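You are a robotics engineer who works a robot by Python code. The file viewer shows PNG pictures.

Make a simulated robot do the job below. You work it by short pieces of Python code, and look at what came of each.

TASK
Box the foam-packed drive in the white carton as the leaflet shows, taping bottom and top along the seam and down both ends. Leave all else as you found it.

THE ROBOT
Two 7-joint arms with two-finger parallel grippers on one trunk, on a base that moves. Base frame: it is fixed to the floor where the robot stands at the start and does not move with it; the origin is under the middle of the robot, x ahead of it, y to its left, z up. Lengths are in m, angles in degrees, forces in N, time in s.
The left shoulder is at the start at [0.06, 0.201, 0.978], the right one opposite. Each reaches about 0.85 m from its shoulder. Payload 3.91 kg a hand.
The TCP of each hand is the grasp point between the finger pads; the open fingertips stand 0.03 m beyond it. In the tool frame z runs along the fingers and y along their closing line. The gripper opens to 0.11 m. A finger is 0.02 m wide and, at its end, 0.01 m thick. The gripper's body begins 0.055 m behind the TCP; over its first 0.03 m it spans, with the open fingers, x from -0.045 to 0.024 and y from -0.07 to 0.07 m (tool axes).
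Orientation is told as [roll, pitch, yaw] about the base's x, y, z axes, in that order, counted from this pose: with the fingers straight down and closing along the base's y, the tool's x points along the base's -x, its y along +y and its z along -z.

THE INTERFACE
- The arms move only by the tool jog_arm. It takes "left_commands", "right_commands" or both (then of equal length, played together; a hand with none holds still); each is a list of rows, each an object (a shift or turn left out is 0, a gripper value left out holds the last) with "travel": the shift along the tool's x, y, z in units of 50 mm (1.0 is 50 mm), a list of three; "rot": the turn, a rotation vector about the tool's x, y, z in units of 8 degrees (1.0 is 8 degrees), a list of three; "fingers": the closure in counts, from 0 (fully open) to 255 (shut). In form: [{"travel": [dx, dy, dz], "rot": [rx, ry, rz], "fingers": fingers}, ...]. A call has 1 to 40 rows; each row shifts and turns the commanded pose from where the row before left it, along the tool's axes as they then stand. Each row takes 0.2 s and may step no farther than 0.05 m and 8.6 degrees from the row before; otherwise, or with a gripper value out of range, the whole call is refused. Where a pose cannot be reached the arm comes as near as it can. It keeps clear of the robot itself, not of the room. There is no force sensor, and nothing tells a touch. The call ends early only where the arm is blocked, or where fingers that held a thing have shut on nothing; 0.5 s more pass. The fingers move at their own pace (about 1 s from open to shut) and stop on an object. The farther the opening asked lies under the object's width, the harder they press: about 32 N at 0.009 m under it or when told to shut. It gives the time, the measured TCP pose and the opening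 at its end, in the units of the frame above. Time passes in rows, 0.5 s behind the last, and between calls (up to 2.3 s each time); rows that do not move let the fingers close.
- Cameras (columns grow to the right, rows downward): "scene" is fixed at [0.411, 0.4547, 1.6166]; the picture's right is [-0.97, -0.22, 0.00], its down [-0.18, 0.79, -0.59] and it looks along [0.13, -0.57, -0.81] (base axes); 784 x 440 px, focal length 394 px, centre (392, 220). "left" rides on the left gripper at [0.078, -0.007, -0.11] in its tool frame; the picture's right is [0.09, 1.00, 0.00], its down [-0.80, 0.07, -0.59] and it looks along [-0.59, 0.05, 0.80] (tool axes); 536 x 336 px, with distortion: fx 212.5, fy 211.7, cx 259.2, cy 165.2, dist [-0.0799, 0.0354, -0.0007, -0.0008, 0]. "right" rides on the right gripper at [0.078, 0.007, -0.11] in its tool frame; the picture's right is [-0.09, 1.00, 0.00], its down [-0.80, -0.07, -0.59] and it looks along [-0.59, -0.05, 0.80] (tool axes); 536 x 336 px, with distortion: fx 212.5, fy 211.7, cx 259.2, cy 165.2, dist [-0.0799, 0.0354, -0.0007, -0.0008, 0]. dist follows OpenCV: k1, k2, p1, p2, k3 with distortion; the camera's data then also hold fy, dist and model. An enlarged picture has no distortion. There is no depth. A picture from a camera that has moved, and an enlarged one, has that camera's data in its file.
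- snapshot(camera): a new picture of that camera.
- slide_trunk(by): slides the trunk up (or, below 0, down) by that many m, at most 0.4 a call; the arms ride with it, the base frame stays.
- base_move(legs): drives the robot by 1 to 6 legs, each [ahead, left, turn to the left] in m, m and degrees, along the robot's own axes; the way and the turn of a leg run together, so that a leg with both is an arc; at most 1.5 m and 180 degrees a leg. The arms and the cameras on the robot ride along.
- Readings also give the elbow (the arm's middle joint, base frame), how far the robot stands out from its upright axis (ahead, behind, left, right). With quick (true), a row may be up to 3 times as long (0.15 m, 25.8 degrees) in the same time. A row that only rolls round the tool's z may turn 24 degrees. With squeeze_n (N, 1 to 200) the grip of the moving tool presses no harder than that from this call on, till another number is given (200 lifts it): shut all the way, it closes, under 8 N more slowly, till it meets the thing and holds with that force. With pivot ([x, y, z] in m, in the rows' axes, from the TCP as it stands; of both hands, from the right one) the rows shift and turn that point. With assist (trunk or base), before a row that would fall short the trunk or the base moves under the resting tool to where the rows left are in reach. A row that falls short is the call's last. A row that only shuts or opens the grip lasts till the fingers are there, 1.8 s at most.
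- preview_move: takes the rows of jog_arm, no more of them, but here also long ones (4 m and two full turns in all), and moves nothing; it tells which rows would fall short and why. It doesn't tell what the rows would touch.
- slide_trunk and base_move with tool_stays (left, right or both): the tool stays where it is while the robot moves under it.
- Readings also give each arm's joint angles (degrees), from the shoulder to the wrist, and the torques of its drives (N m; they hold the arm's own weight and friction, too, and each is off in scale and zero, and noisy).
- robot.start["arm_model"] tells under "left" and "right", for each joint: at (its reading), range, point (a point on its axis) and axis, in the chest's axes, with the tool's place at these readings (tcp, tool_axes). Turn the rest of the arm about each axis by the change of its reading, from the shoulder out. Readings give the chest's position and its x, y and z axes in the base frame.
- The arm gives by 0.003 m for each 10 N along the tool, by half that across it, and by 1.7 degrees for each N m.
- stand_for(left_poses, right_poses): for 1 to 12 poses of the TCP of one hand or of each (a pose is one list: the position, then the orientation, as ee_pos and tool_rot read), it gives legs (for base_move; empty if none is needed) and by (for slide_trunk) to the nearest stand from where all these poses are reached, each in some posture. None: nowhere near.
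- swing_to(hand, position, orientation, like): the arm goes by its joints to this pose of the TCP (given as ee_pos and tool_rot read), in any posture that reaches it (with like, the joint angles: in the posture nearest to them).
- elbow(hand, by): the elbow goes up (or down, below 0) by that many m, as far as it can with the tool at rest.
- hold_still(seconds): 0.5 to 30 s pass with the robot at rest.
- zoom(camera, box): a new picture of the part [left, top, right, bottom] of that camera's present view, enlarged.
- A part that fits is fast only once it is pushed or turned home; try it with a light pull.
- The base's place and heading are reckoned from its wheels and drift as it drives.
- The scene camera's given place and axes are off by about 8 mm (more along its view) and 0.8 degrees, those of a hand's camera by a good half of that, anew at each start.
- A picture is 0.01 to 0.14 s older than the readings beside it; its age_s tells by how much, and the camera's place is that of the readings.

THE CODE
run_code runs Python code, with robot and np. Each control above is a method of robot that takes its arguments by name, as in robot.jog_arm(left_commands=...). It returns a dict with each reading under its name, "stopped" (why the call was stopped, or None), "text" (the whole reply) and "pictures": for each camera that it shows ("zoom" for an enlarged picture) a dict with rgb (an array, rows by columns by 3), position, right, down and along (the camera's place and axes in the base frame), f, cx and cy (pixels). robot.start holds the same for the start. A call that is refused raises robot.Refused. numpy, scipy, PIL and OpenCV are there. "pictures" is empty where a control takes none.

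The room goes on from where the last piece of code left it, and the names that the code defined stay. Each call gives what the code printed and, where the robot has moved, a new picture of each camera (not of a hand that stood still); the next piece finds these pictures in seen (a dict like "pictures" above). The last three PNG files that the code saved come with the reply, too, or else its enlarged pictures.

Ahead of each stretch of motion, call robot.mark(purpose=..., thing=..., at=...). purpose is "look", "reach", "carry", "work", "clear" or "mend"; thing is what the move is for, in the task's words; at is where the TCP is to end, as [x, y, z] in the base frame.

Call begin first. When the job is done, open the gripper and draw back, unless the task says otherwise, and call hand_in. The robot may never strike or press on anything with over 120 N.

Request:
begin()

```text
The code runs in /workdir/runs/start0.
t: 0.0
left_ee_pos: [0.3081, -0.0065, 0.9775]
left_tool_rot: [0.0, 0.0, 0.0]
left_gripper_width: 0.1098
left_joint angles: [-42.5, 20.6, 5.4, 107.9, -16.5, 67.6, 56.3]
left_joint torques: [-2.11, -6.45, 1.64, -5.2, 0.15, 0.05, 0.01]
left_elbow: [0.1472, 0.2362, 1.3024]
right_ee_pos: [0.3063, -0.4123, 0.9826]
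right_tool_rot: [0.0, 0.1, 0.0]
right_gripper_width: 0.11
right_joint angles: [21.0, -4.9, -5.6, 107.2, -19.6, 69.6, -21.0]
right_joint torques: [-0.9, -5.92, 1.42, -5.72, 0.01, 0.05, 0.05]
right_elbow: [0.0337, -0.3071, 1.2975]
trunk travel left (down, up): [-0.422, 0.168]
robot x, y, heading: [-0.0001, 0.0012, -0.0]
stands out: [0.361, 0.287, 0.306, 0.483]
chest position: [0.0015, -0.0014, 0.9784]
chest axes: [[1.0, 0.0, -0.001], [0.0, 1.0, 0.0008], [0.001, -0.0008, 1.0]]
at 0 s; pictures: scene, right, left
```

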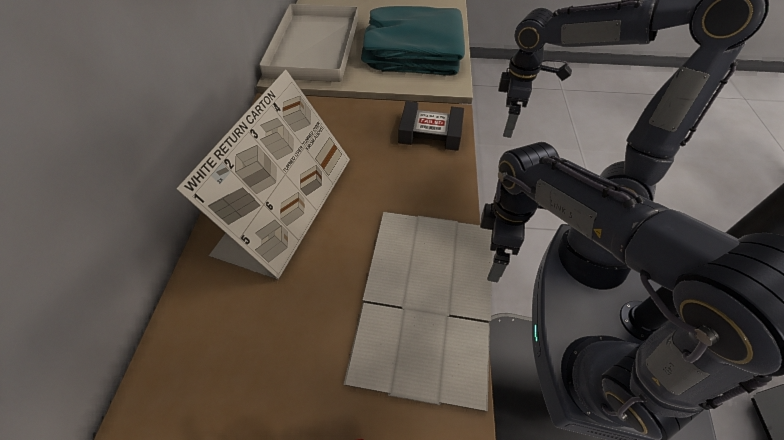

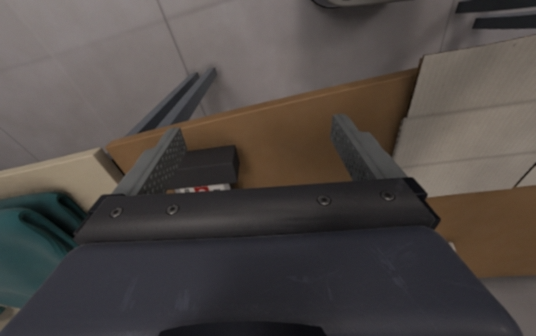

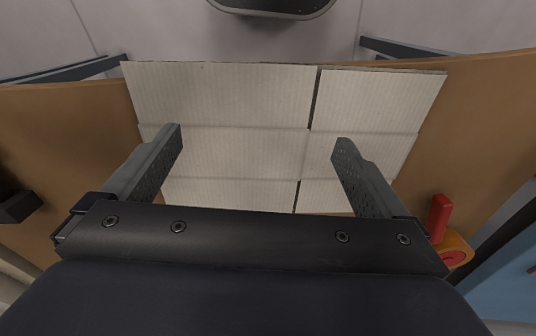

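```python
print(robot.start.keys())
print(robot.start['arm_model'])
for k,v in robot.start['pictures'].items():
    print(k,{a:b for a,b in v.items() if a!='rgb'})
r=robot.zoom(camera='scene',box=[170,60,360,290])
print(r['text'])
```

```text
dict_keys(['stopped', 'text', 't', 'left_ee_pos', 'left_tool_rot', 'left_gripper_width', 'left_joint angles', 'left_joint torques', 'left_elbow', 'right_ee_pos', 'right_tool_rot', 'right_gripper_width', 'right_joint angles', 'right_joint torques', 'right_elbow', 'trunk travel left (down, up)', 'robot x, y, heading', 'stands out', 'chest position', 'chest axes', 'pictures', 'arm_model'])
{'left': {'at': [-42.5, 20.56, 5.4, 107.93, -16.47, 67.61, 56.3], 'range': [[-129.0, 129.0], [-84.0, 118.0], [-147.0, 147.0], [2.0, 152.0], [-164.0, 164.0], [-115.0, 115.0], [-172.0, 172.0]], 'point': [[0.0592, 0.1469, -0.151], [0.059, 0.2022, 0.0001], [0.0852, 0.2122, 0.0976], [0.1462, 0.2357, 0.325], [0.1976, 0.1588, 0.2871], [0.3066, -0.0044, 0.2067], [0.3067, -0.0045, 0.1367]], 'axis': [[-0.0009, 0.3437, 0.9391], [0.6758, 0.6924, -0.2527], [-0.258, -0.099, -0.9611], [0.7378, 0.622, -0.2621], [-0.514, 0.7695, 0.3791], [0.8316, 0.5554, 0.0002], [-0.0012, 0.0014, 1.0]], 'slides': [False, False, False, False, False, False, False], 'tcp': [0.3068, -0.0047, 0.0017], 'tool_axes': [[-1.0, -0.0007, -0.0012], [-0.0007, 1.0, -0.0014], [0.0012, -0.0014, -1.0]]}, 'right': {'at': [20.95, -4.94, -5.59, 107.19, -19.62, 69.59, -20.98], 'range': [[-129.0, 129.0], [-84.0, 118.0], [-147.0, 147.0], [2.0, 152.0], [-164.0, 164.0], [-115.0, 115.0], [-172.0, 172.0]], 'point': [[0.0592, -0.1455, -0.1508], [0.059, -0.2006, 0.0004], [0.0508, -0.2322, 0.0964], [0.0315, -0.306, 0.3204], [0.1189, -0.3396, 0.2857], [0.3047, -0.4108, 0.212], [0.3048, -0.4109, 0.142]], 'axis': [[0.0009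, 0.3421, -0.9397], [0.3573, 0.8775, 0.3199], [-0.0813, -0.3119, 0.9466], [0.4462, 0.8379, 0.3144], [0.8755, -0.3358, -0.3475], [0.3579, 0.9338, -0.0005], [0.001, -0.0009, -1.0]], 'slides': [False, False, False, False, False, False, False], 'tcp': [0.3049, -0.411, 0.007], 'tool_axes': [[-1.0, -0.0001, -0.001], [-0.0001, 1.0, -0.0009], [0.001, -0.0009, -1.0]]}}
scene {'position': array([0.411 , 0.4547, 1.6166]), 'right': array([-0.9746, -0.2241,  0.    ]), 'down': array([-0.1814,  0.789 , -0.5871]), 'along': array([ 0.1316, -0.5721, -0.8095]), 'f': 393.5, 'cx': 392.0, 'cy': 220.0, 'age_s': 0.037}
right {'position': array([ 0.2291, -0.405 ,  1.0928]), 'right': array([8.88e-02, 9.96e-01, 4.00e-04]), 'down': array([ 0.8019, -0.0717,  0.5931]), 'along': array([ 0.5908, -0.0525, -0.8051]), 'f': 212.5, 'cx': 259.2, 'cy': 165.2, 'fy': 211.7, 'dist': array([-0.0799,  0.0354, -0.0007, -0.0008,  0.    ]), 'model': 'radial', 'age_s': 0.045}
left {'position': array([ 0.231 , -0.0127,  1.0901]), 'right': array([-8.860e-02,  9.961e-01, -3.000e-04]), 'down': array([0.8013, 0.0715, 0.5941]), 'along': array([ 0.5917,  0.0524, -0.8045]), 'f': 212.5, 'cx': 259.2, 'cy': 165.2, 'fy': 211.7, 'dist': array([-0.0799,  0.0354, -0.0007, -0.0008,  0.    ]), 'model': 'radial', 'age_s': 0.044}
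1.91 times; it has an f, cx and cy of its own
at 0 s; pictures: 002_zoom.png
```

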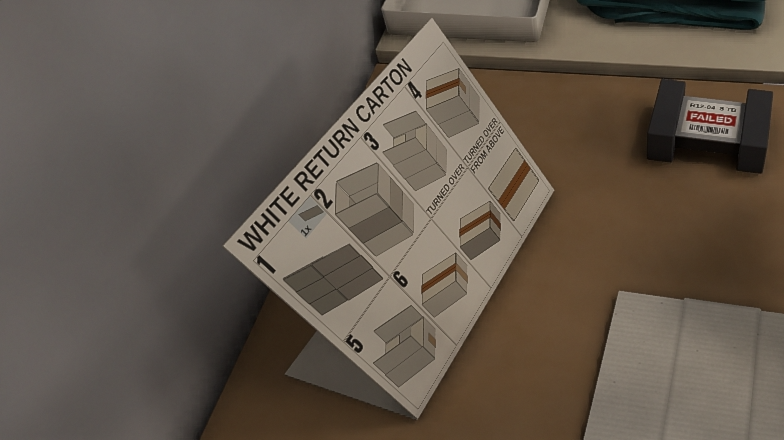

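```python
import cv2
from PIL import Image
def save(name,a): Image.fromarray(np.ascontiguousarray(a)).save(name)
def mosaic(cam,box,s=6):
    W,H=(784,440) if cam=='scene' else (536,336)
    base=robot.snapshot(camera=cam)['pictures'][cam]
    tw,th=W/s,H/s
    l,t,r_,b=box
    out=np.zeros((int((b-t)*s),int((r_-l)*s),3),np.uint8)
    y=t
    while y<b:
        x=l
        while x<r_:
            x0=min(x,W-tw); y0=min(y,H-th)
            z=robot.zoom(camera=cam,box=[int(x0),int(y0),int(x0+tw),int(y0+th)])['pictures']['zoom']
            # map: zoom px -> base px
            Rz=np.array([z['right'],z['down'],z['along']]); Rb=np.array([base['right'],base['down'],base['along']])
            Kz=np.array([[z['f'],0,z['cx']],[0,z['f'],z['cy']],[0,0,1]])
            Ko=np.array([[base['f']*s,0,(base['cx']-l)*s],[0,base['f']*s,(base['cy']-t)*s],[0,0,1]])
            Hm=Ko@Rb@Rz.T@np.linalg.inv(Kz)
            w=cv2.warpPerspective(z['rgb'],Hm,(out.shape[1],out.shape[0]))
            m=cv2.warpPerspective(np.ones(z['rgb'].shape[:2],np.uint8)*255,Hm,(out.shape[1],out.shape[0]))>254
            out[m]=w[m]
            x+=tw-4
        y+=th-4
    c=dict(base); c['rgb']=out; c['f']=base['f']*s; c['cx']=(base['cx']-l)*s; c['cy']=(base['cy']-t)*s
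    c.pop('dist',None); c.pop('fy',None)
    return out,c
m,c=mosaic('scene',[170,60,360,290])
src=np.float32([[177.3,188],[286.2,69.5],[350,159.5],[278,278.5]]); src=(src-[170,60])*6
Hm=cv2.getPerspectiveTransform(np.float32(src),np.float32([[0,0],[1500,0],[1500,1000],[0,1000]]))
lf=cv2.warpPerspective(m,Hm,(1500,1000),flags=cv2.INTER_CUBIC)
save('leaf.png',np.clip(lf*1.5,0,255).astype(np.uint8))
```

```text
at 0 s; pictures: leaf.png
```

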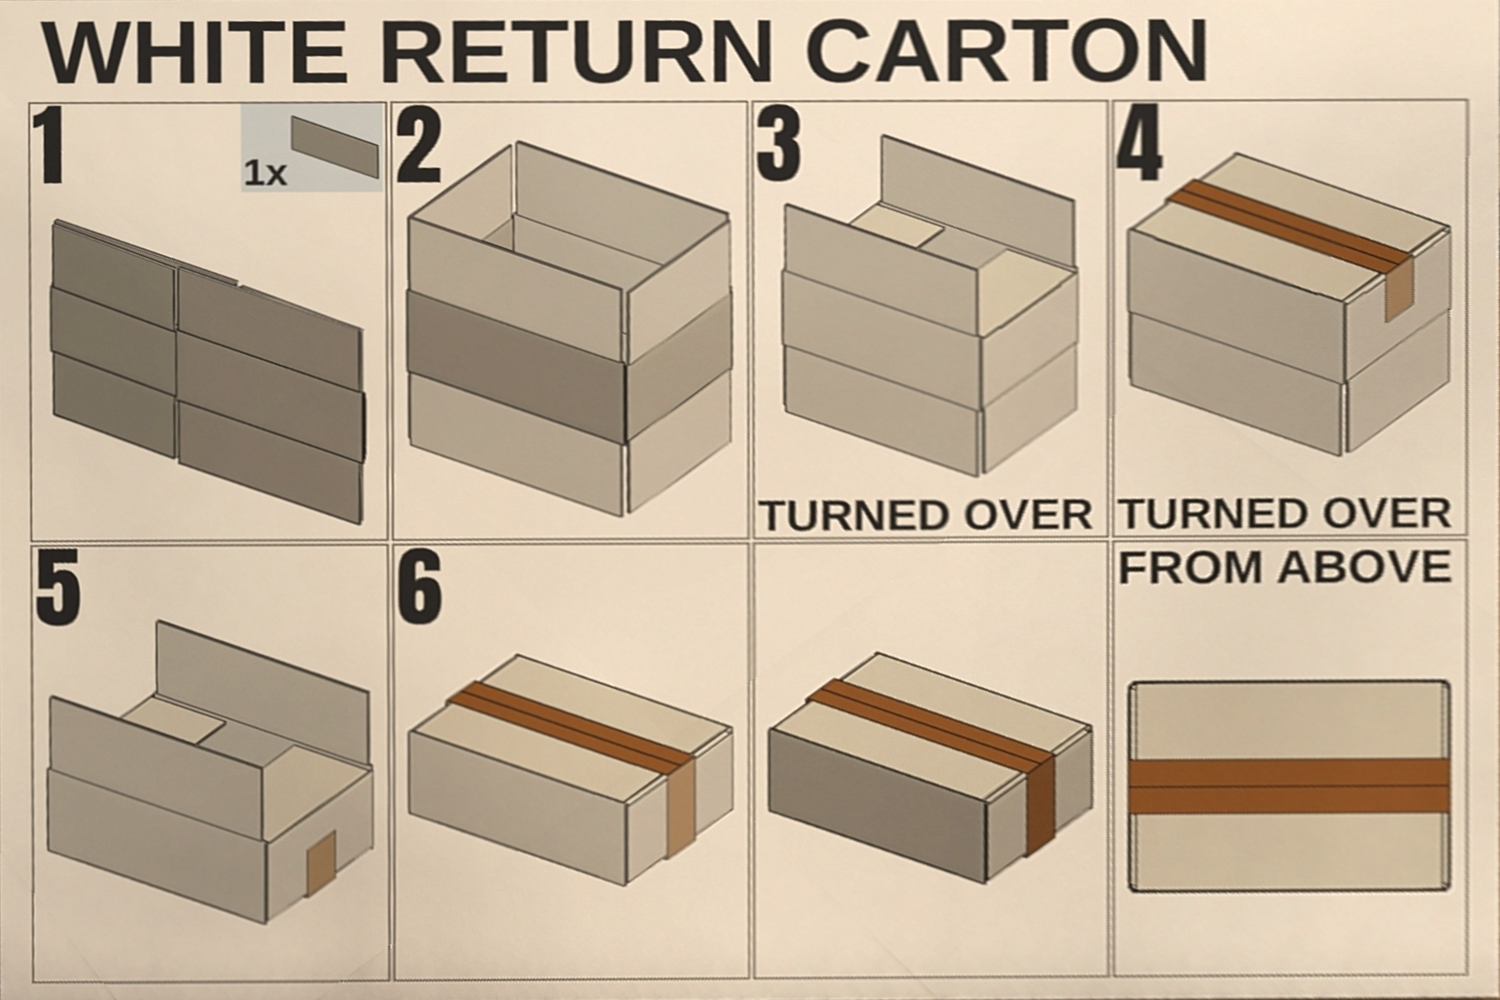

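```python
z=robot.zoom(camera='left',box=[380,150,536,336])['pictures']['zoom']; save('a.png',z['rgb'])
m,c_carton=mosaic('scene',[335,200,505,420],s=5); save('b.png',m)
m,c_drive=mosaic('scene',[380,85,490,160],s=6); save('c.png',m)
```

```text
at 0 s; pictures: a.png, b.png, c.png
```

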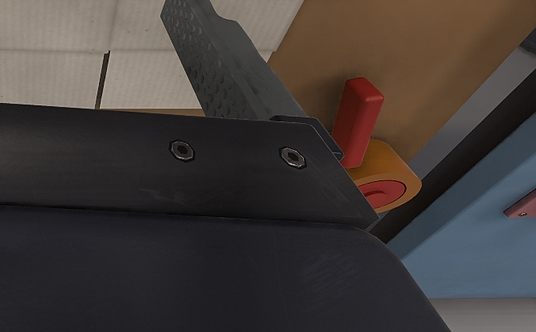

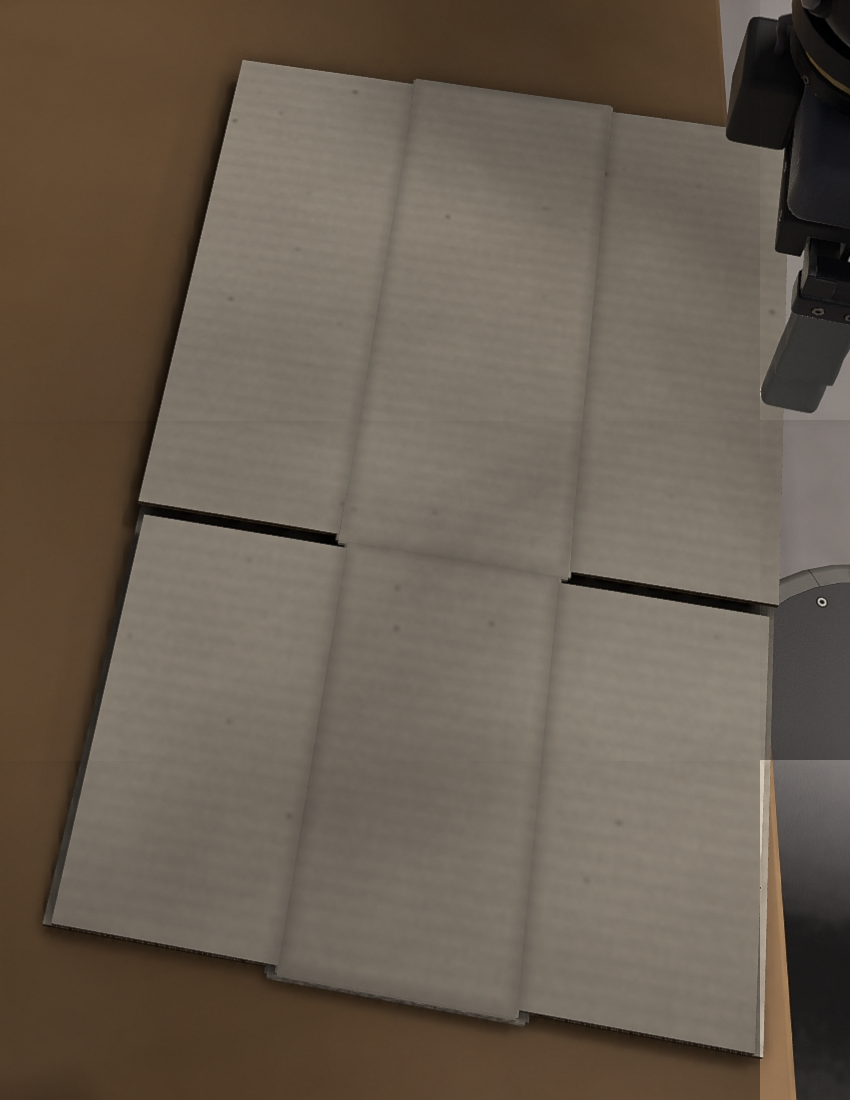

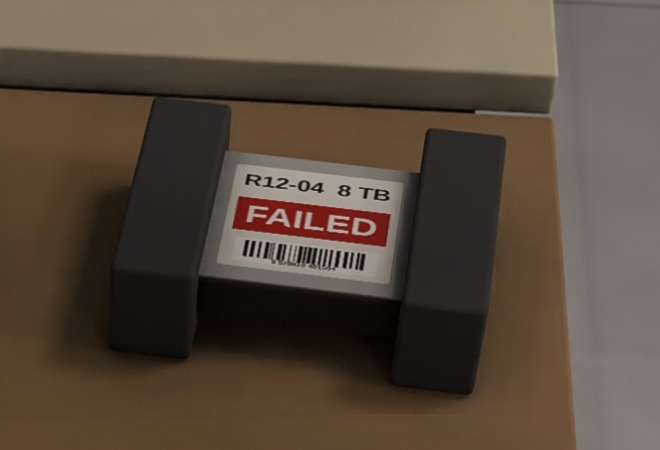

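```python
from scipy.spatial.transform import Rotation as Rot, Slerp
np.set_printoptions(precision=4,suppress=True,linewidth=150)
def ray(c,u,v):
    if 'dist' in c and c['dist'] is not None:
        K=np.array([[c['f'],0,c['cx']],[0,c.get('fy',c['f']),c['cy']],[0,0,1]])
        p=cv2.undistortPoints(np.array([[[u,v]]],np.float64),K,np.array(c['dist'],float))[0,0]
    else: p=[(u-c['cx'])/c['f'],(v-c['cy'])/c['f']]
    d=np.array(c['right'])*p[0]+np.array(c['down'])*p[1]+np.array(c['along'])
    return np.array(c['position'],float),d/np.linalg.norm(d)
def onz(c,u,v,z):
    o,d=ray(c,u,v); return o+d*(z-o[2])/d[2]
def onplane(c,u,v,p0,n):
    o,d=ray(c,u,v); return o+d*np.dot(np.array(p0)-o,n)/np.dot(d,n)
def tri(obs):
    A=np.zeros((3,3));b=np.zeros(3);rs=[]
    for c,u,v in obs:
        o,d=ray(c,u,v);P=np.eye(3)-np.outer(d,d);A+=P;b+=P@o;rs.append((o,P))
    x=np.linalg.solve(A,b); return x,[round(float(np.linalg.norm(P@(x-o))),4) for o,P in rs]
def proj(c,P):
    P=np.atleast_2d(P)-c['position']; R=np.array([c['right'],c['down'],c['along']]);q=P@R.T
    if 'dist' in c and c['dist'] is not None:
        K=np.array([[c['f'],0,c['cx']],[0,c.get('fy',c['f']),c['cy']],[0,0,1]])
        return cv2.projectPoints(q.astype(float),np.zeros(3),np.zeros(3),K,np.array(c['dist'],float))[0][:,0]
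    return np.stack([q[:,0]/q[:,2]*c['f']+c['cx'],q[:,1]/q[:,2]*c['f']+c['cy']],1)
S0=robot.start['pictures']
zl=robot.zoom(camera='left',box=[100,30,300,155])['pictures']['zoom']; save('a.png',cv2.resize(zl['rgb'],None,fx=2,fy=2,interpolation=cv2.INTER_CUBIC))
zl2=robot.zoom(camera='left',box=[280,40,480,165])['pictures']['zoom']; save('b.png',cv2.resize(zl2['rgb'],None,fx=2,fy=2,interpolation=cv2.INTER_CUBIC))
zr=robot.zoom(camera='right',box=[336,20,536,145])['pictures']['zoom']; save('c.png',cv2.resize(zr['rgb'],None,fx=2,fy=2,interpolation=cv2.INTER_CUBIC))
print({a:b for a,b in zl.items() if a!='rgb'})
```

```text
{'position': array([ 0.231 , -0.0127,  1.0901]), 'right': array([-0.0886,  0.9961, -0.0003]), 'down': array([0.8013, 0.0715, 0.5941]), 'along': array([ 0.5917,  0.0524, -0.8045]), 'f': 536.8, 'cx': 424.6, 'cy': 357.8, 'age_s': 0.044}
at 0 s; pictures: a.png, b.png, c.png
```

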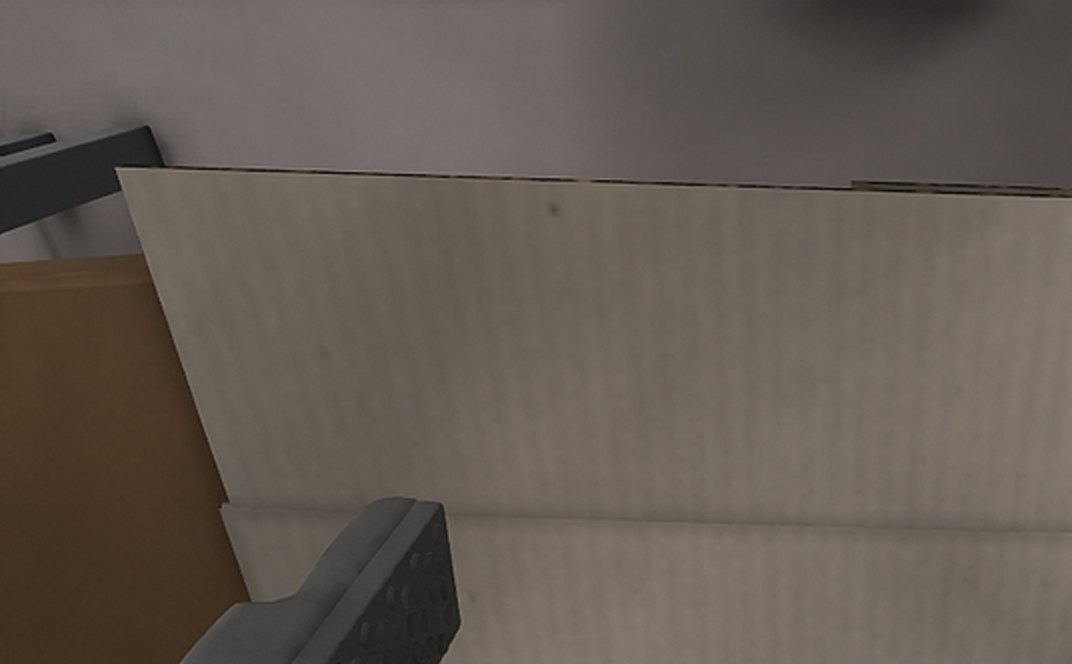

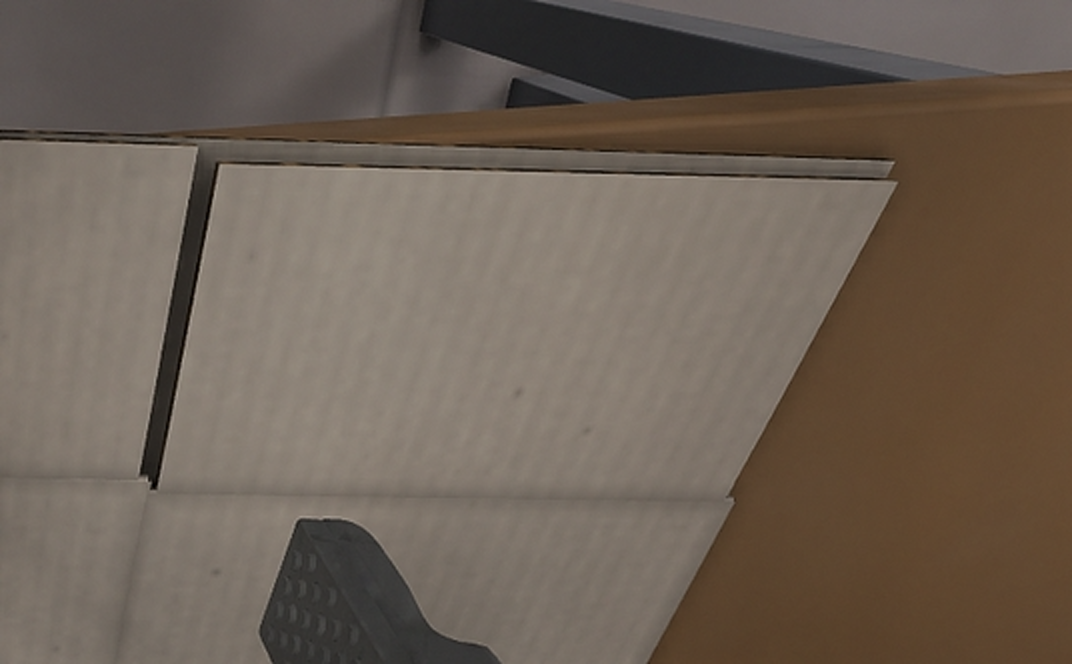

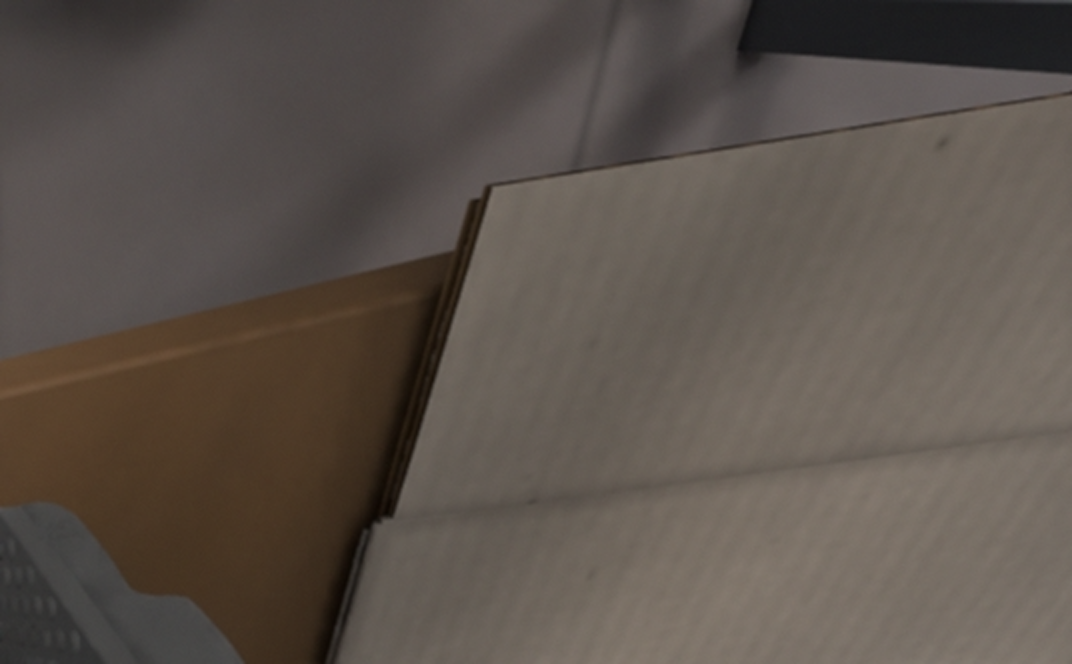

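```python
h=lambda c,u,v:(c,u/2-.25,v/2-.25)
print('near right corner',tri([h(zl,116,168),h(zr,493,186)]))
print('spot',tri([h(zl,553,209),h(zr,941,143),(c_carton,772,312)]), tri([h(zl,553,209),h(zr,941,143)]))
print('crease right',tri([h(zl,222,505),h(zr,383,518),(c_carton,612,106)]),tri([h(zl,222,505),h(zr,383,518)]))
print('slot near',tri([h(zl2,197,147),(c_carton,778,604)]))
print('slot near in',tri([h(zl2,141,477),(c_carton,571,573)]))
print('left near',tri([h(zl2,897,183),(c_carton,756,1052)]))
print('spot2',tri([h(zl2,518,393),(c_carton,618,822)]))
print('spot3',tri([h(zl2,216,573),(c_carton,492,624)]))
for nm,(u,v) in dict(far_r=(243,60),cr1=(415,80),cr2=(612,106),slotfar=(139,500),slotfar2=(144,516),slotfin=(338,534),slotnin=(571,573),slotn=(778,604),slotn2=(769,617),far_l=(53,922),cl1=(276,972),cl2=(519,1018),near_l=(756,1052)).items():
    print(nm,onz(c_carton,u,v,0.76))
for u,v in [(471.5,104),(480,220),(494,435),(97,435),(262,88),(200,220)]: print('table',onz(S0['scene'],u,v,0.75))
for u,v in [(440,195),(445,260),(440,235),(470,255),(530,180)]: print('gun',onz(S0['left'],u,v,0.75),onz(S0['left'],u,v,0.85))
```

```text
near right corner (array([ 0.2931, -0.1914,  0.7918]), [0.0033, 0.0033])
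spot (array([ 0.2922, -0.076 ,  0.7804]), [0.0114, 0.0012, 0.0109]) (array([ 0.2935, -0.0836,  0.7899]), [0.0032, 0.0032])
crease right (array([ 0.3837, -0.1821,  0.7831]), [0.0118, 0.0016, 0.0116]) (array([ 0.3836, -0.1881,  0.7912]), [0.0045, 0.0045])
slot near (array([0.2777, 0.0768, 0.7726]), [0.0073, 0.0073])
slot near in (array([0.3708, 0.0833, 0.7798]), [0.0091, 0.0091])
left near (array([0.2706, 0.2661, 0.777 ]), [0.0052, 0.0052])
spot2 (array([0.3355, 0.1894, 0.7782]), [0.007, 0.007])
spot3 (array([0.4017, 0.1154, 0.7824]), [0.0094, 0.0094])
far_r [ 0.5786 -0.1718  0.76  ]
cr1 [ 0.4846 -0.1795  0.76  ]
cr2 [ 0.3783 -0.1861  0.76  ]
slotfar [0.565  0.0904 0.76  ]
slotfar2 [0.5606 0.0976 0.76  ]
slotfin [0.4706 0.0861 0.76  ]
slotnin [0.3626 0.0808 0.76  ]
slotn [0.269  0.0744 0.76  ]
slotn2 [0.2725 0.0815 0.76  ]
far_l [0.5497 0.2793 0.76  ]
cl1 [0.4556 0.2774 0.76  ]
cl2 [0.3565 0.2724 0.76  ]
near_l [0.2626 0.2636 0.76  ]
table [ 0.3949 -0.7027  0.75  ]
table [ 0.3186 -0.2114  0.75  ]
table [0.2422 0.302  0.75  ]
table [0.9961 0.4754 0.75  ]
table [ 1.1388 -0.6244  0.75  ]
table [ 1.061  -0.0407  0.75  ]
gun [0.5304 0.4376 0.75  ] [0.4424 0.3052 0.85  ]
gun [0.8058 0.6355 0.75  ] [0.6368 0.4449 0.85  ]
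gun [0.6794 0.5355 0.75  ] [0.5476 0.3743 0.85  ]
gun [0.7706 0.6938 0.75  ] [0.6119 0.4861 0.85  ]
gun [0.4695 0.6007 0.75  ] [0.3994 0.4203 0.85  ]
at 0 s; pictures: none, as the robot has not moved
```

```python
def Z(cam,cx,cy,s=6,name=None,up=2,gain=1.0):
    W,H=(784,440) if cam=='scene' else (536,336)
    w,hh=W/s,H/s
    l=int(round(min(max(cx-w/2,0),W-w))); t=int(round(min(max(cy-hh/2,0),H-hh)))
    z=robot.zoom(camera=cam,box=[l,t,min(W,l+int(round(w))),min(H,t+int(round(hh)))])['pictures']['zoom']
    z=dict(z); z['cam']=cam
    if up!=1:
        z['rgb']=cv2.resize(z['rgb'],None,fx=up,fy=up,interpolation=cv2.INTER_CUBIC)
        z['f']*=up; z['cx']=(z['cx']+.5)*up-.5; z['cy']=(z['cy']+.5)*up-.5
    if name: save(name,np.clip(z['rgb']*gain,0,255).astype(np.uint8))
    return z
z1=Z('right',415,90,4,'a.png',gain=1.6)
z2=Z('left',285,66,5,'b.png',gain=1.6)
z3=Z('scene',510,215,3,'c.png',up=1.5,gain=1.8)
```

```text
at 0 s; pictures: a.png, b.png, c.png
```

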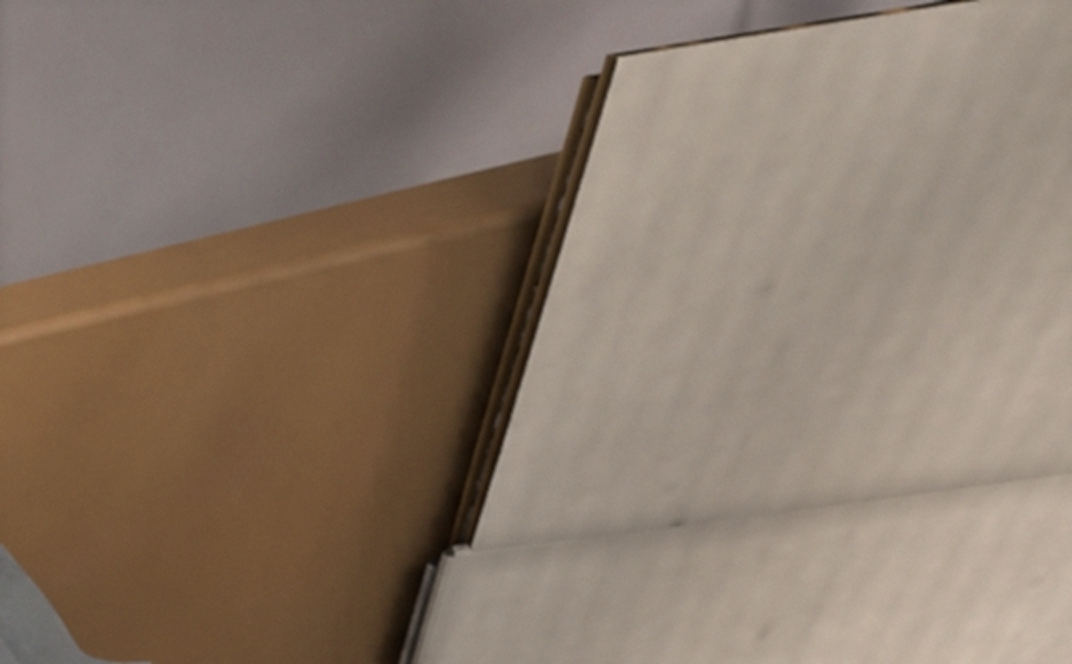

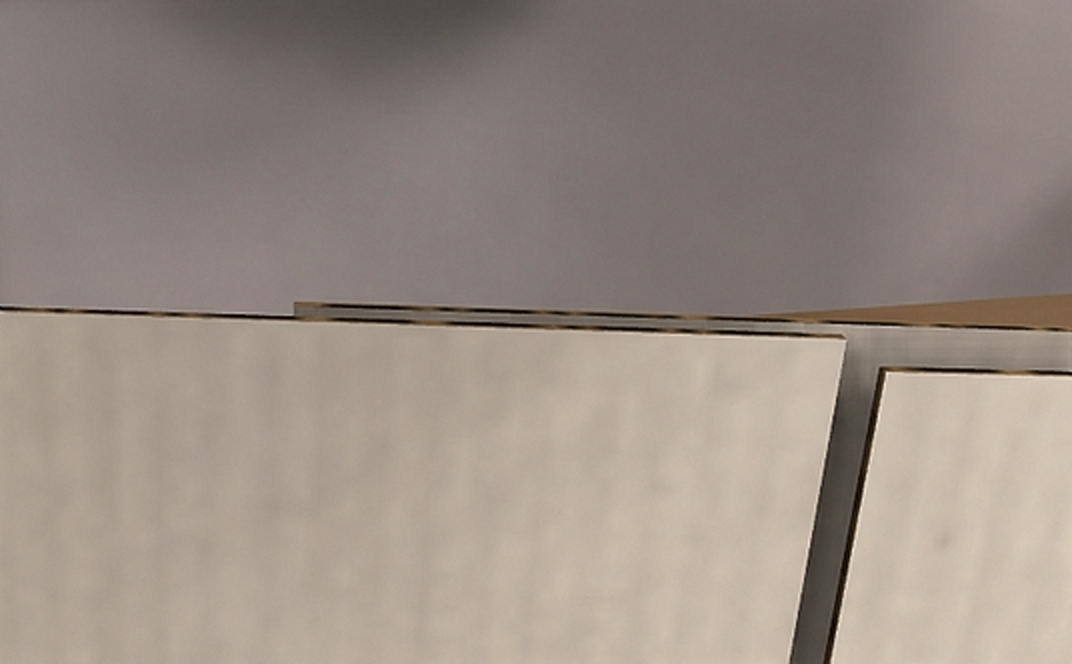

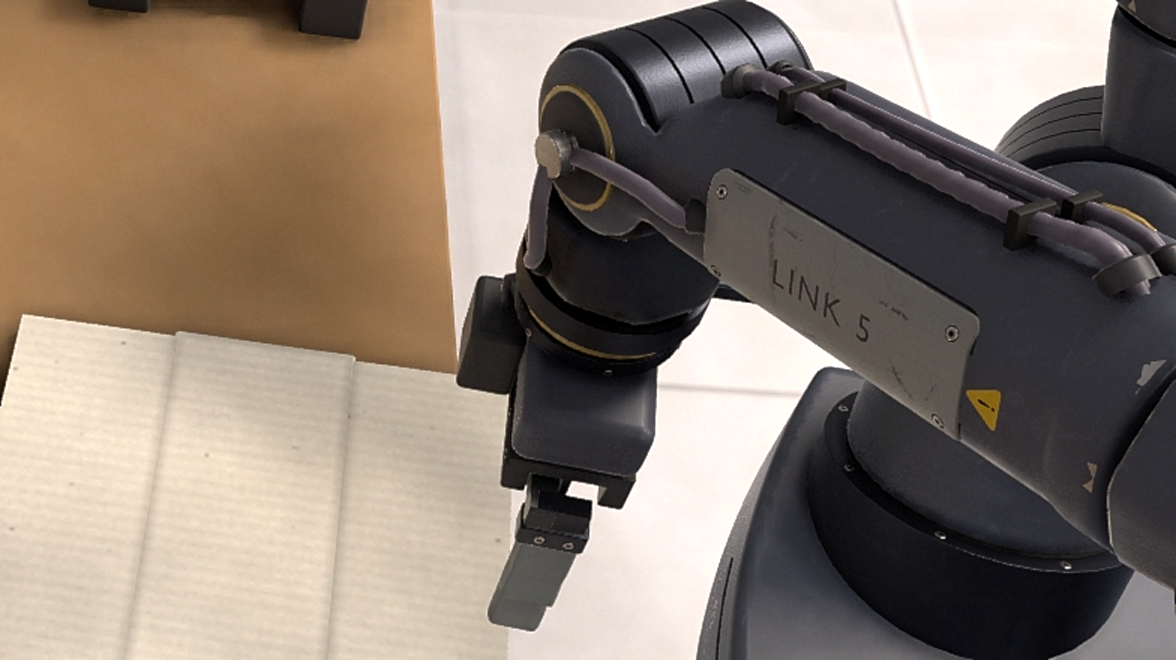

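```python
R0=np.diag([-1.,1,-1])
def R_of(rpy): return Rot.from_euler('xyz',rpy,degrees=True).as_matrix()@R0
def rpy_of(R): return Rot.from_matrix(R@R0.T).as_euler('xyz',degrees=True)
def unit(v): v=np.array(v,float); return v/np.linalg.norm(v)
def Rzx(z,x):
    z=unit(z); x=np.array(x,float); x=unit(x-z*(x@z)); return np.stack([x,np.cross(z,x),z],1)
def Rzy(z,y):
    z=unit(z); y=np.array(y,float); y=unit(y-z*(y@z)); return np.stack([np.cross(y,z),y,z],1)
def Rax(a,deg): return Rot.from_rotvec(unit(a)*np.radians(deg)).as_matrix()
AM=robot.start['arm_model']
ST=dict(robot.start)
LOG=[]
def upd(r):
    for k,v in r.items():
        if k!='pictures': ST[k]=v
    return r
def pose(h): return np.array(ST[h+'_ee_pos'],float),R_of(ST[h+'_tool_rot'])
def chest(): return np.array(ST['chest position'],float),np.array(ST['chest axes'],float).T
def fk(h,q,ch=None,full=False):
    m=AM[h]; R=np.eye(3); t=np.zeros(3); pts=[];axs=[]
    for i in range(7):
        p=np.array(m['point'][i]);a=unit(m['axis'][i])
        pts.append(R@p+t);axs.append(R@a)
        Ri=Rax(a,q[i]-m['at'][i]); t=t+R@(p-Ri@p); R=R@Ri
    P=R@np.array(m['tcp'])+t; RR=R@np.array(m['tool_axes']).T
    cp,cR=ch if ch is not None else chest()
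    P=cR@P+cp;RR=cR@RR
    if full: return P,RR,np.array(pts)@cR.T+cp,np.array(axs)@cR.T
    return P,RR
def ik(h,P,R,q0,ch=None,it=60,center=0.02):
    q=np.array(q0,float); rg=np.array(AM[h]['range']); mid=rg.mean(1); half=(rg[:,1]-rg[:,0])/2
    for k in range(it):
        p,r,pts,axs=fk(h,q,ch,True)
        e=np.r_[P-p,0.3*Rot.from_matrix(R@r.T).as_rotvec()]
        J=np.vstack([np.cross(axs,p-pts).T,0.3*axs.T])
        Ji=J.T@np.linalg.inv(J@J.T+1e-4*np.eye(6))
        g=-((q-mid)/half)**5*center*10
        dq=Ji@e+((np.eye(7)-Ji@J)@g if k<it-8 else 0)
        s=np.abs(dq).max()
        if s>0.3:dq*=0.3/s
        q=np.clip(q+np.degrees(dq),rg[:,0]+2,rg[:,1]-2)
    p,r=fk(h,q,ch)
    return q,np.linalg.norm(P-p),np.degrees(Rot.from_matrix(R@r.T).magnitude())
CMD={h_:pose(h_) for h_ in('left','right')}
def interp(a,b,n):
    s=Slerp([0,1],Rot.from_matrix([a[1],b[1]]))
    return [(a[0]+(np.array(b[0])-a[0])*(i/n),s(i/n).as_matrix()) for i in range(1,n+1)]
def nsteps(a,b,dp=0.04,dr=8):
    return max(1,int(np.ceil(max(np.linalg.norm(np.array(b[0])-a[0])/dp,np.degrees(Rot.from_matrix(a[1].T@b[1]).magnitude())/dr)-1e-6)))
def path(start,wps,dp=0.04,dr=8):
    out=[];a=start
    for w in wps:
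        b=(np.array(w[0],float),w[1] if w[1] is not None else a[1])
        d=w[2] if len(w)>2 else dp
        out+=interp(a,b,nsteps(a,b,d,dr)); a=b
    return out
def cnt(w): return float(np.clip(255*(1-w/0.11),0,255))
def rows(start,ps,grip=None):
    out=[];a=start
    for i,b in enumerate(ps):
        row={'travel':[float(x) for x in a[1].T@(b[0]-a[0])/0.05],'rot':[float(x) for x in np.degrees(Rot.from_matrix(a[1].T@b[1]).as_rotvec())/8]}
        if grip and i in grip: row['fingers']=int(round(cnt(grip[i])))
        out.append(row);a=b
    return out
def show():
    for h_ in('left','right'):
        p,R=pose(h_)
        print(h_,p,ST[h_+'_tool_rot'],'w',ST[h_+'_gripper_width'],'err',p-CMD[h_][0],np.degrees(Rot.from_matrix(R@CMD[h_][1].T).as_rotvec()).round(2))
        print('   q',ST[h_+'_joint angles'],'tau',ST[h_+'_joint torques'])
    print('t',ST['t'],'base',ST['robot x, y, heading'],'chest',ST['chest position'],'stopped',ST['stopped'])
for h_ in('left','right'): print(fk(h_,ST[h_+'_joint angles']),pose(h_))
print([a for a in dir(robot) if not a.startswith('_')])
```

```text
(array([ 0.3085, -0.0062,  0.9797]), array([[-1.    , -0.0005,  0.0005],
       [-0.0005,  1.    , -0.0004],
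       [-0.0005, -0.0004, -1.    ]])) (array([ 0.3081, -0.0065,  0.9775]), array([[-1.,  0.,  0.],
       [ 0.,  1.,  0.],
       [ 0.,  0., -1.]]))
(array([ 0.3062, -0.4125,  0.9844]), array([[-1.    ,  0.0004, -0.0012],
       [ 0.0004,  1.    ,  0.0006],
       [ 0.0012,  0.0006, -1.    ]])) (array([ 0.3063, -0.4123,  0.9826]), array([[-1.    ,  0.    , -0.0017],
       [ 0.    ,  1.    ,  0.    ],
       [ 0.0017,  0.    , -1.    ]]))
['Refused', 'start']
at 0 s; pictures: none, as the robot has not moved
```

```python
PICS=[]
def keep(r,tag=''):
    if r.get('pictures'):
        PICS.append(dict(tag=tag,pics=r['pictures'],st={k:v for k,v in ST.items() if k not in('pictures','arm_model','text')}))
keep(robot.start,'start')
def run(L=None,R=None,gl=None,gr=None,tag='',quiet=False,**kw):
    n=max(len(L or []),len(R or []))
    P={'left':L,'right':R};G={'left':gl,'right':gr}
    for h_ in P:
        if P[h_] is not None: P[h_]=list(P[h_])+[P[h_][-1]]*(n-len(P[h_]))
    RW={h_:rows(CMD[h_],P[h_],G[h_]) for h_ in P if P[h_] is not None}
    nc=int(np.ceil(n/40)); sz=int(np.ceil(n/nc))
    for i in range(0,n,sz):
        r=upd(robot.jog_arm(**{h_+'_commands':RW[h_][i:i+sz] for h_ in RW},**kw))
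        for h_ in RW: CMD[h_]=P[h_][min(i+sz,n)-1]
        keep(r,tag)
        if r['stopped']:
            print('STOPPED',r['text']); break
    if not quiet: show()
    return r
def check(h_,ps,q0=None,ch=None,v=False):
    q=np.array(ST[h_+'_joint angles'] if q0 is None else q0,float); worst=0;wr=0;Q=[]
    for p,R in ps:
        q,e,er=ik(h_,p,R,q,ch,it=20); worst=max(worst,e);wr=max(wr,er);Q.append(q)
        if v: print(q.round(0),round(e,4),round(er,1))
    Q=np.array(Q); rg=np.array(AM[h_]['range'])
    return round(worst,4),round(wr,1),np.minimum(Q.min(0)-rg[:,0],rg[:,1]-Q.max(0)).round(0),q.round(0)
def prev(L=None,R=None):
    a={}
    n=max(len(L or []),len(R or []))
    if L: a['left_commands']=rows(CMD['left'],list(L)+[L[-1]]*(n-len(L)))
    if R: a['right_commands']=rows(CMD['right'],list(R)+[R[-1]]*(n-len(R)))
    return robot.preview_move(**a)['text']
L=path(CMD['left'],[([0.45,0.29,0.99],R_of([0,-8,30]))])
print(check('left',L)); print(prev(L))
robot.mark(purpose='look',thing='tape gun',at=[0.45,0.29,0.99])
r=run(L=L,tag='lookgun'); print(r['text'])
```

```text
(np.float64(0.0), np.float64(0.0), array([ 89.,  94., 128.,  41., 141.,  48., 117.]), array([-16.,  13., -19.,  97., -22.,  64.,  36.]))
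every row is in reach
left [0.4487 0.29   0.9923] [-0.2, -7.7, 30.3] w 0.1098 err [-0.0013  0.      0.0023] [-0.32  0.16  0.27]
   q [-13.6, 11.8, -15.5, 97.4, -22.6, 64.9, 36.3] tau [-3.16, -6.95, 1.58, -5.3, -0.07, -0.12, 0.01]
right [ 0.3063 -0.4118  0.9829] [0.1, 0.1, 0.0] w 0.11 err [0.     0.0005 0.0003] [ 0.1  0.  -0. ]
   q [21.0, -4.9, -5.6, 107.1, -19.6, 69.7, -21.0] tau [-1.02, -5.8, 1.36, -5.71, 0.01, 0.06, 0.04]
t 2.9 base [-0.0001, 0.0012, -0.0] chest [0.0002, -0.0011, 0.9792] stopped None
t: 2.9
left_ee_pos: [0.4487, 0.29, 0.9923]
left_tool_rot: [-0.2, -7.7, 30.3]
left_gripper_width: 0.1098
left_joint angles: [-13.6, 11.8, -15.5, 97.4, -22.6, 64.9, 36.3]
left_joint torques: [-3.16, -6.95, 1.58, -5.3, -0.07, -0.12, 0.01]
left_elbow: [0.1258, 0.3003, 1.2966]
right_ee_pos: [0.3063, -0.4118, 0.9829]
right_tool_rot: [0.1, 0.1, 0.0]
right_gripper_width: 0.11
right_joint angles: [21.0, -4.9, -5.6, 107.1, -19.6, 69.7, -21.0]
right_joint torques: [-1.02, -5.8, 1.36, -5.71, 0.01, 0.06, 0.04]
right_elbow: [0.0337, -0.3071, 1.2975]
left joints allow a turn about the tool's z of: [210.0, -140.0]
trunk travel left (down, up): [-0.422, 0.168]
robot x, y, heading: [-0.0001, 0.0012, -0.0]
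stands out: [0.493, 0.287, 0.36, 0.482]
chest position: [0.0002, -0.0011, 0.9792]
chest axes: [[1.0, 0.0, -0.0011], [0.0, 1.0, 0.0003], [0.0011, -0.0003, 1.0]]
at 3 s; pictures: scene, left
```

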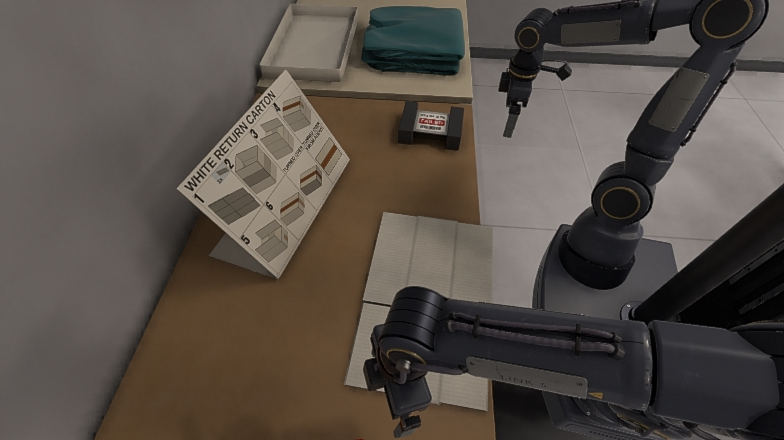

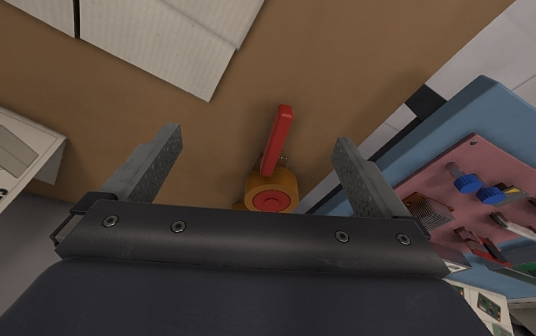

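```python
zg1=Z('left',268,160,2.5,'a.png',gain=1.4)
zg2=Z('left',265,185,5,'b.png',gain=1.6)
for u,v in [(286,106),(268,175),(272,200),(235,205)]: print(onz(PICS[-1]['pics']['left'],u,v,0.83))
```

```text
[0.326  0.0298 0.83  ]
[0.4403 0.0198 0.83  ]
[0.4955 0.0331 0.83  ]
[ 0.5139 -0.0307  0.83  ]
at 3 s; pictures: a.png, b.png
```

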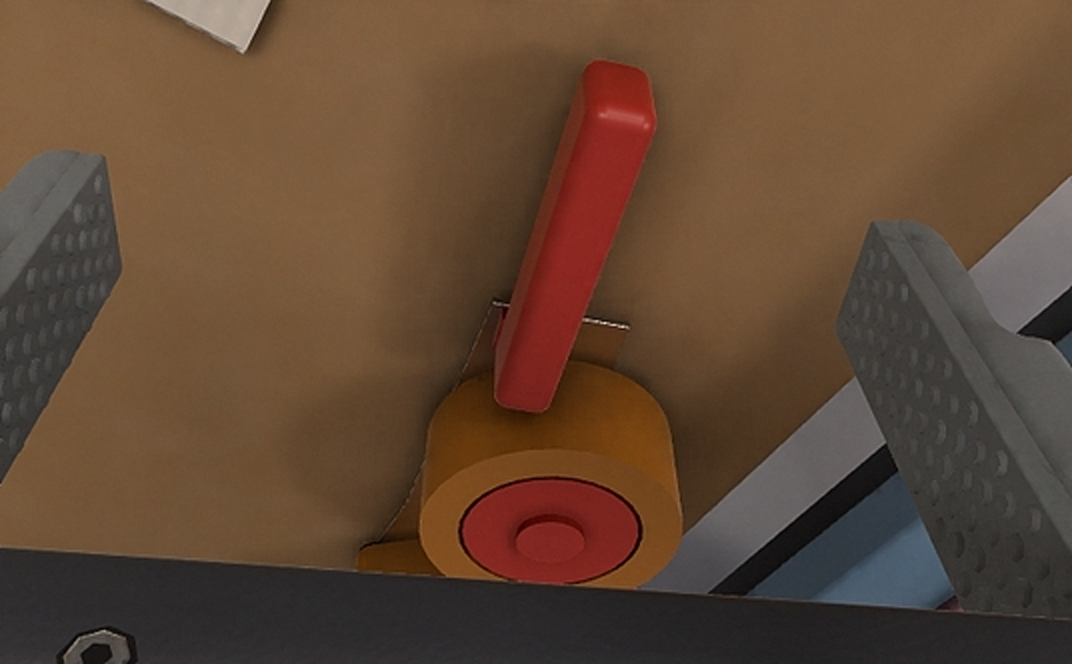

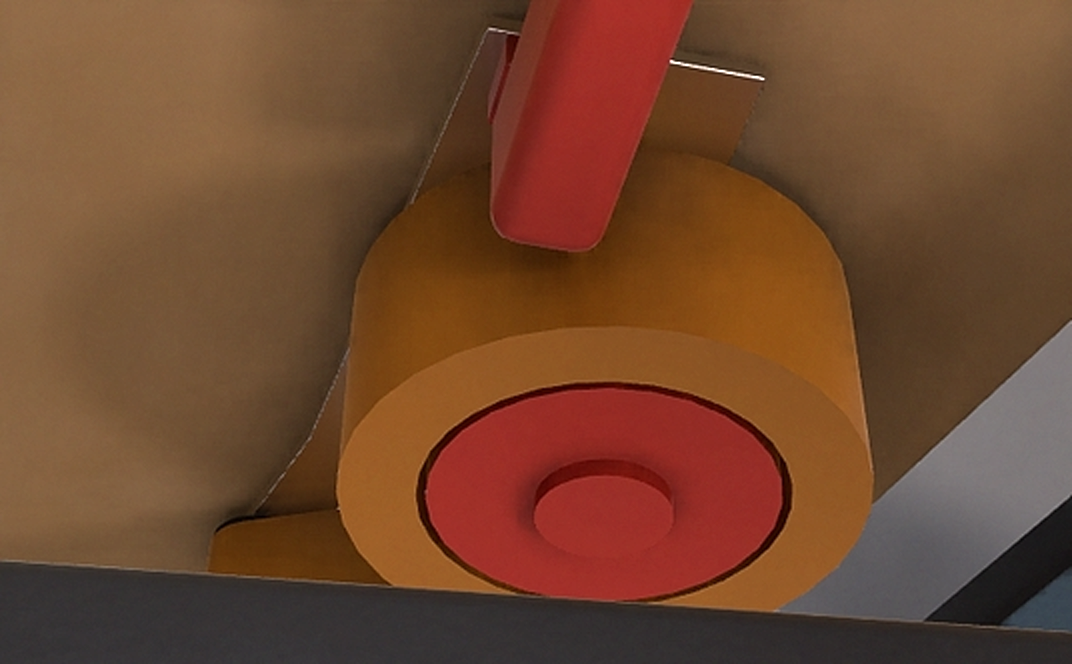

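```python
def snap(tag,cams=('scene','left','right')):
    d={c:robot.snapshot(camera=c)['pictures'][c] for c in cams}
    PICS.append(dict(tag=tag,pics=d,st={k:v for k,v in ST.items() if k not in('pictures','arm_model','text')})); return d
S1=snap('look1')
zs1=Z('scene',405,400,5); zc1=Z('left',200,50,3); zc1b=Z('left',80,40,4)
m,c_carton1=mosaic('scene',[370,200,505,295],s=6)
for u,v in [(286,106),(268,175),(272,200),(235,205)]: print(onz(S1['left'],u,v,0.82))
L=path(CMD['left'],[([0.67,0.385,0.955],R_of([0,-10,45]))])
print(check('left',L)); print(prev(L))
robot.mark(purpose='look',thing='tape gun',at=[0.67,0.385,0.955])
if 'every row' in prev(L):
    r=run(L=L); S2=snap('look2'); zg3=Z('left',275,110,2,'a.png',gain=1.4)
```

```text
[0.4726 0.3528 0.82  ]
[0.6014 0.4177 0.82  ]
[0.6589 0.4716 0.82  ]
[0.722  0.4176 0.82  ]
(np.float64(0.0), np.float64(0.0), array([117.,  61., 127.,  25., 143.,  31., 137.]), array([  4.,  57., -20.,  27.,  -8.,  84.,  31.]))
every row is in reach
left [0.6706 0.3864 0.9566] [-0.1, -9.7, 45.1] w 0.1098 err [0.0006 0.0014 0.0016] [-0.28  0.14  0.08]
   q [5.0, 56.9, -16.2, 26.2, -10.8, 84.7, 31.1] tau [-5.79, -16.99, -0.14, -6.23, -0.07, -0.16, -0.05]
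right [ 0.3065 -0.4124  0.9841] [0.1, 0.1, 0.0] w 0.11 err [ 0.0002 -0.0001  0.0015] [ 0.1  0.  -0. ]
   q [21.0, -5.2, -5.7, 107.3, -19.6, 69.7, -21.1] tau [-1.0, -5.48, 1.36, -5.75, 0.01, 0.03, 0.05]
t 4.9 base [-0.0001, 0.0012, -0.0] chest [0.0007, -0.0011, 0.9793] stopped None
at 5 s; pictures: scene, left, a.png
```

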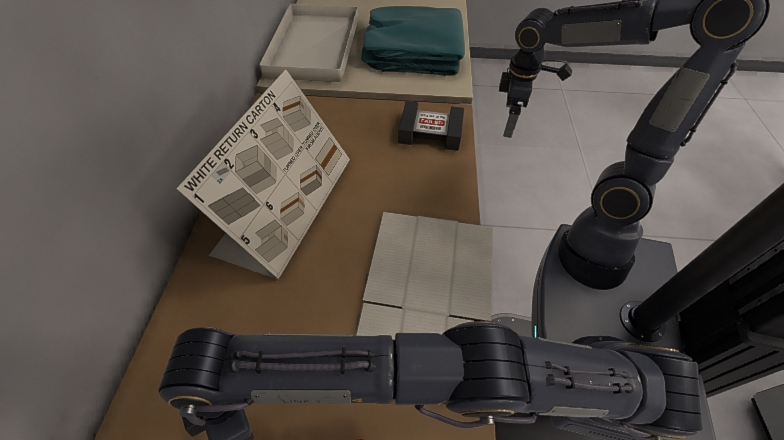

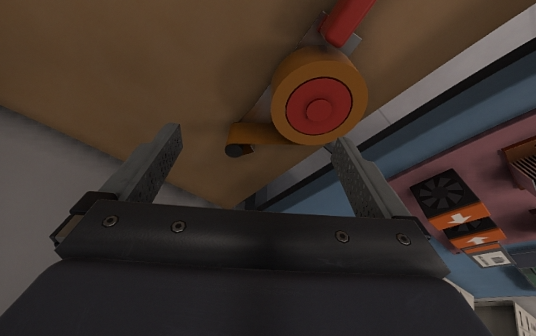

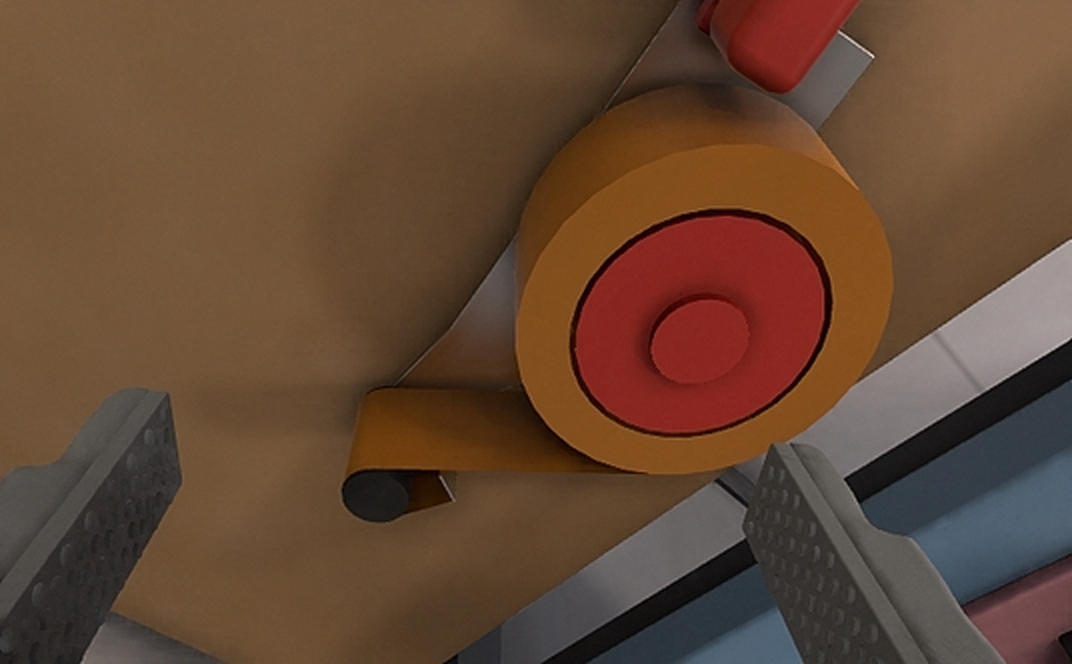

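```python
zg4=Z('left',243,140,6,'a.png',gain=2.2)
zg5=Z('left',335,35,4,'b.png',gain=1.8)
def ortho(c,p0,ex,ey,xr,yr,s=3000,name=None,gain=1.5,grid=0.02):
    xs=np.arange(xr[0],xr[1],1/s);ys=np.arange(yr[1],yr[0],-1/s)
    X,Y=np.meshgrid(xs,ys);P=np.array(p0)+X.reshape(-1,1)*np.array(ex)+Y.reshape(-1,1)*np.array(ey)
    uv=projf(c,P).reshape(len(ys),len(xs),2).astype(np.float32)
    im=cv2.remap(c['rgb'],uv[...,0],uv[...,1],cv2.INTER_CUBIC); im=np.clip(im*gain,0,255).astype(np.uint8)
    if grid:
        for x in np.arange(np.ceil(xr[0]/grid)*grid,xr[1],grid):
            for y in np.arange(np.ceil(yr[0]/grid)*grid,yr[1],grid):
                cv2.circle(im,(int(round((x-xr[0])*s)),int(round((yr[1]-y)*s))),1,(0,255,255),-1)
            cv2.putText(im,'%d'%round(x*1000),(int((x-xr[0])*s)-12,12),0,0.4,(0,255,255),1)
        for y in np.arange(np.ceil(yr[0]/grid)*grid,yr[1],grid): cv2.putText(im,'%d'%round(y*1000),(0,int((yr[1]-y)*s)+4),0,0.4,(0,255,255),1)
    if name: save(name,im)
    return im
def projf(c,P):
    q=(np.atleast_2d(P)-c['position'])@np.array([c['right'],c['down'],c['along']]).T
    x=q[:,0]/q[:,2];y=q[:,1]/q[:,2]
    if c.get('dist') is not None:
        k1,k2,p1,p2,k3=c['dist'];r2=x*x+y*y;g=1+k1*r2+k2*r2*r2
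        x,y=x*g+2*p1*x*y+p2*(r2+2*x*x),y*g+p1*(r2+2*y*y)+2*p2*x*y
    return np.stack([x*c['f']+c['cx'],y*c.get('fy',c['f'])+c['cy']],1)
print('hub',tri([(zg2,603,516),(zg3,700,342)]))
print('plate corner',tri([(zg2,764,78),(zg3,874,57)]))
ortho(zg3,[0,0,0.835],[1,0,0],[0,1,0],(0.56,0.82),(0.34,0.54),s=4000,name='c.png');
```

```text
hub (array([0.6411, 0.4548, 0.8455]), [0.0008, 0.0008])
plate corner (array([0.5667, 0.439 , 0.7916]), [0.0007, 0.0007])
at 5 s; pictures: a.png, b.png, c.png
```

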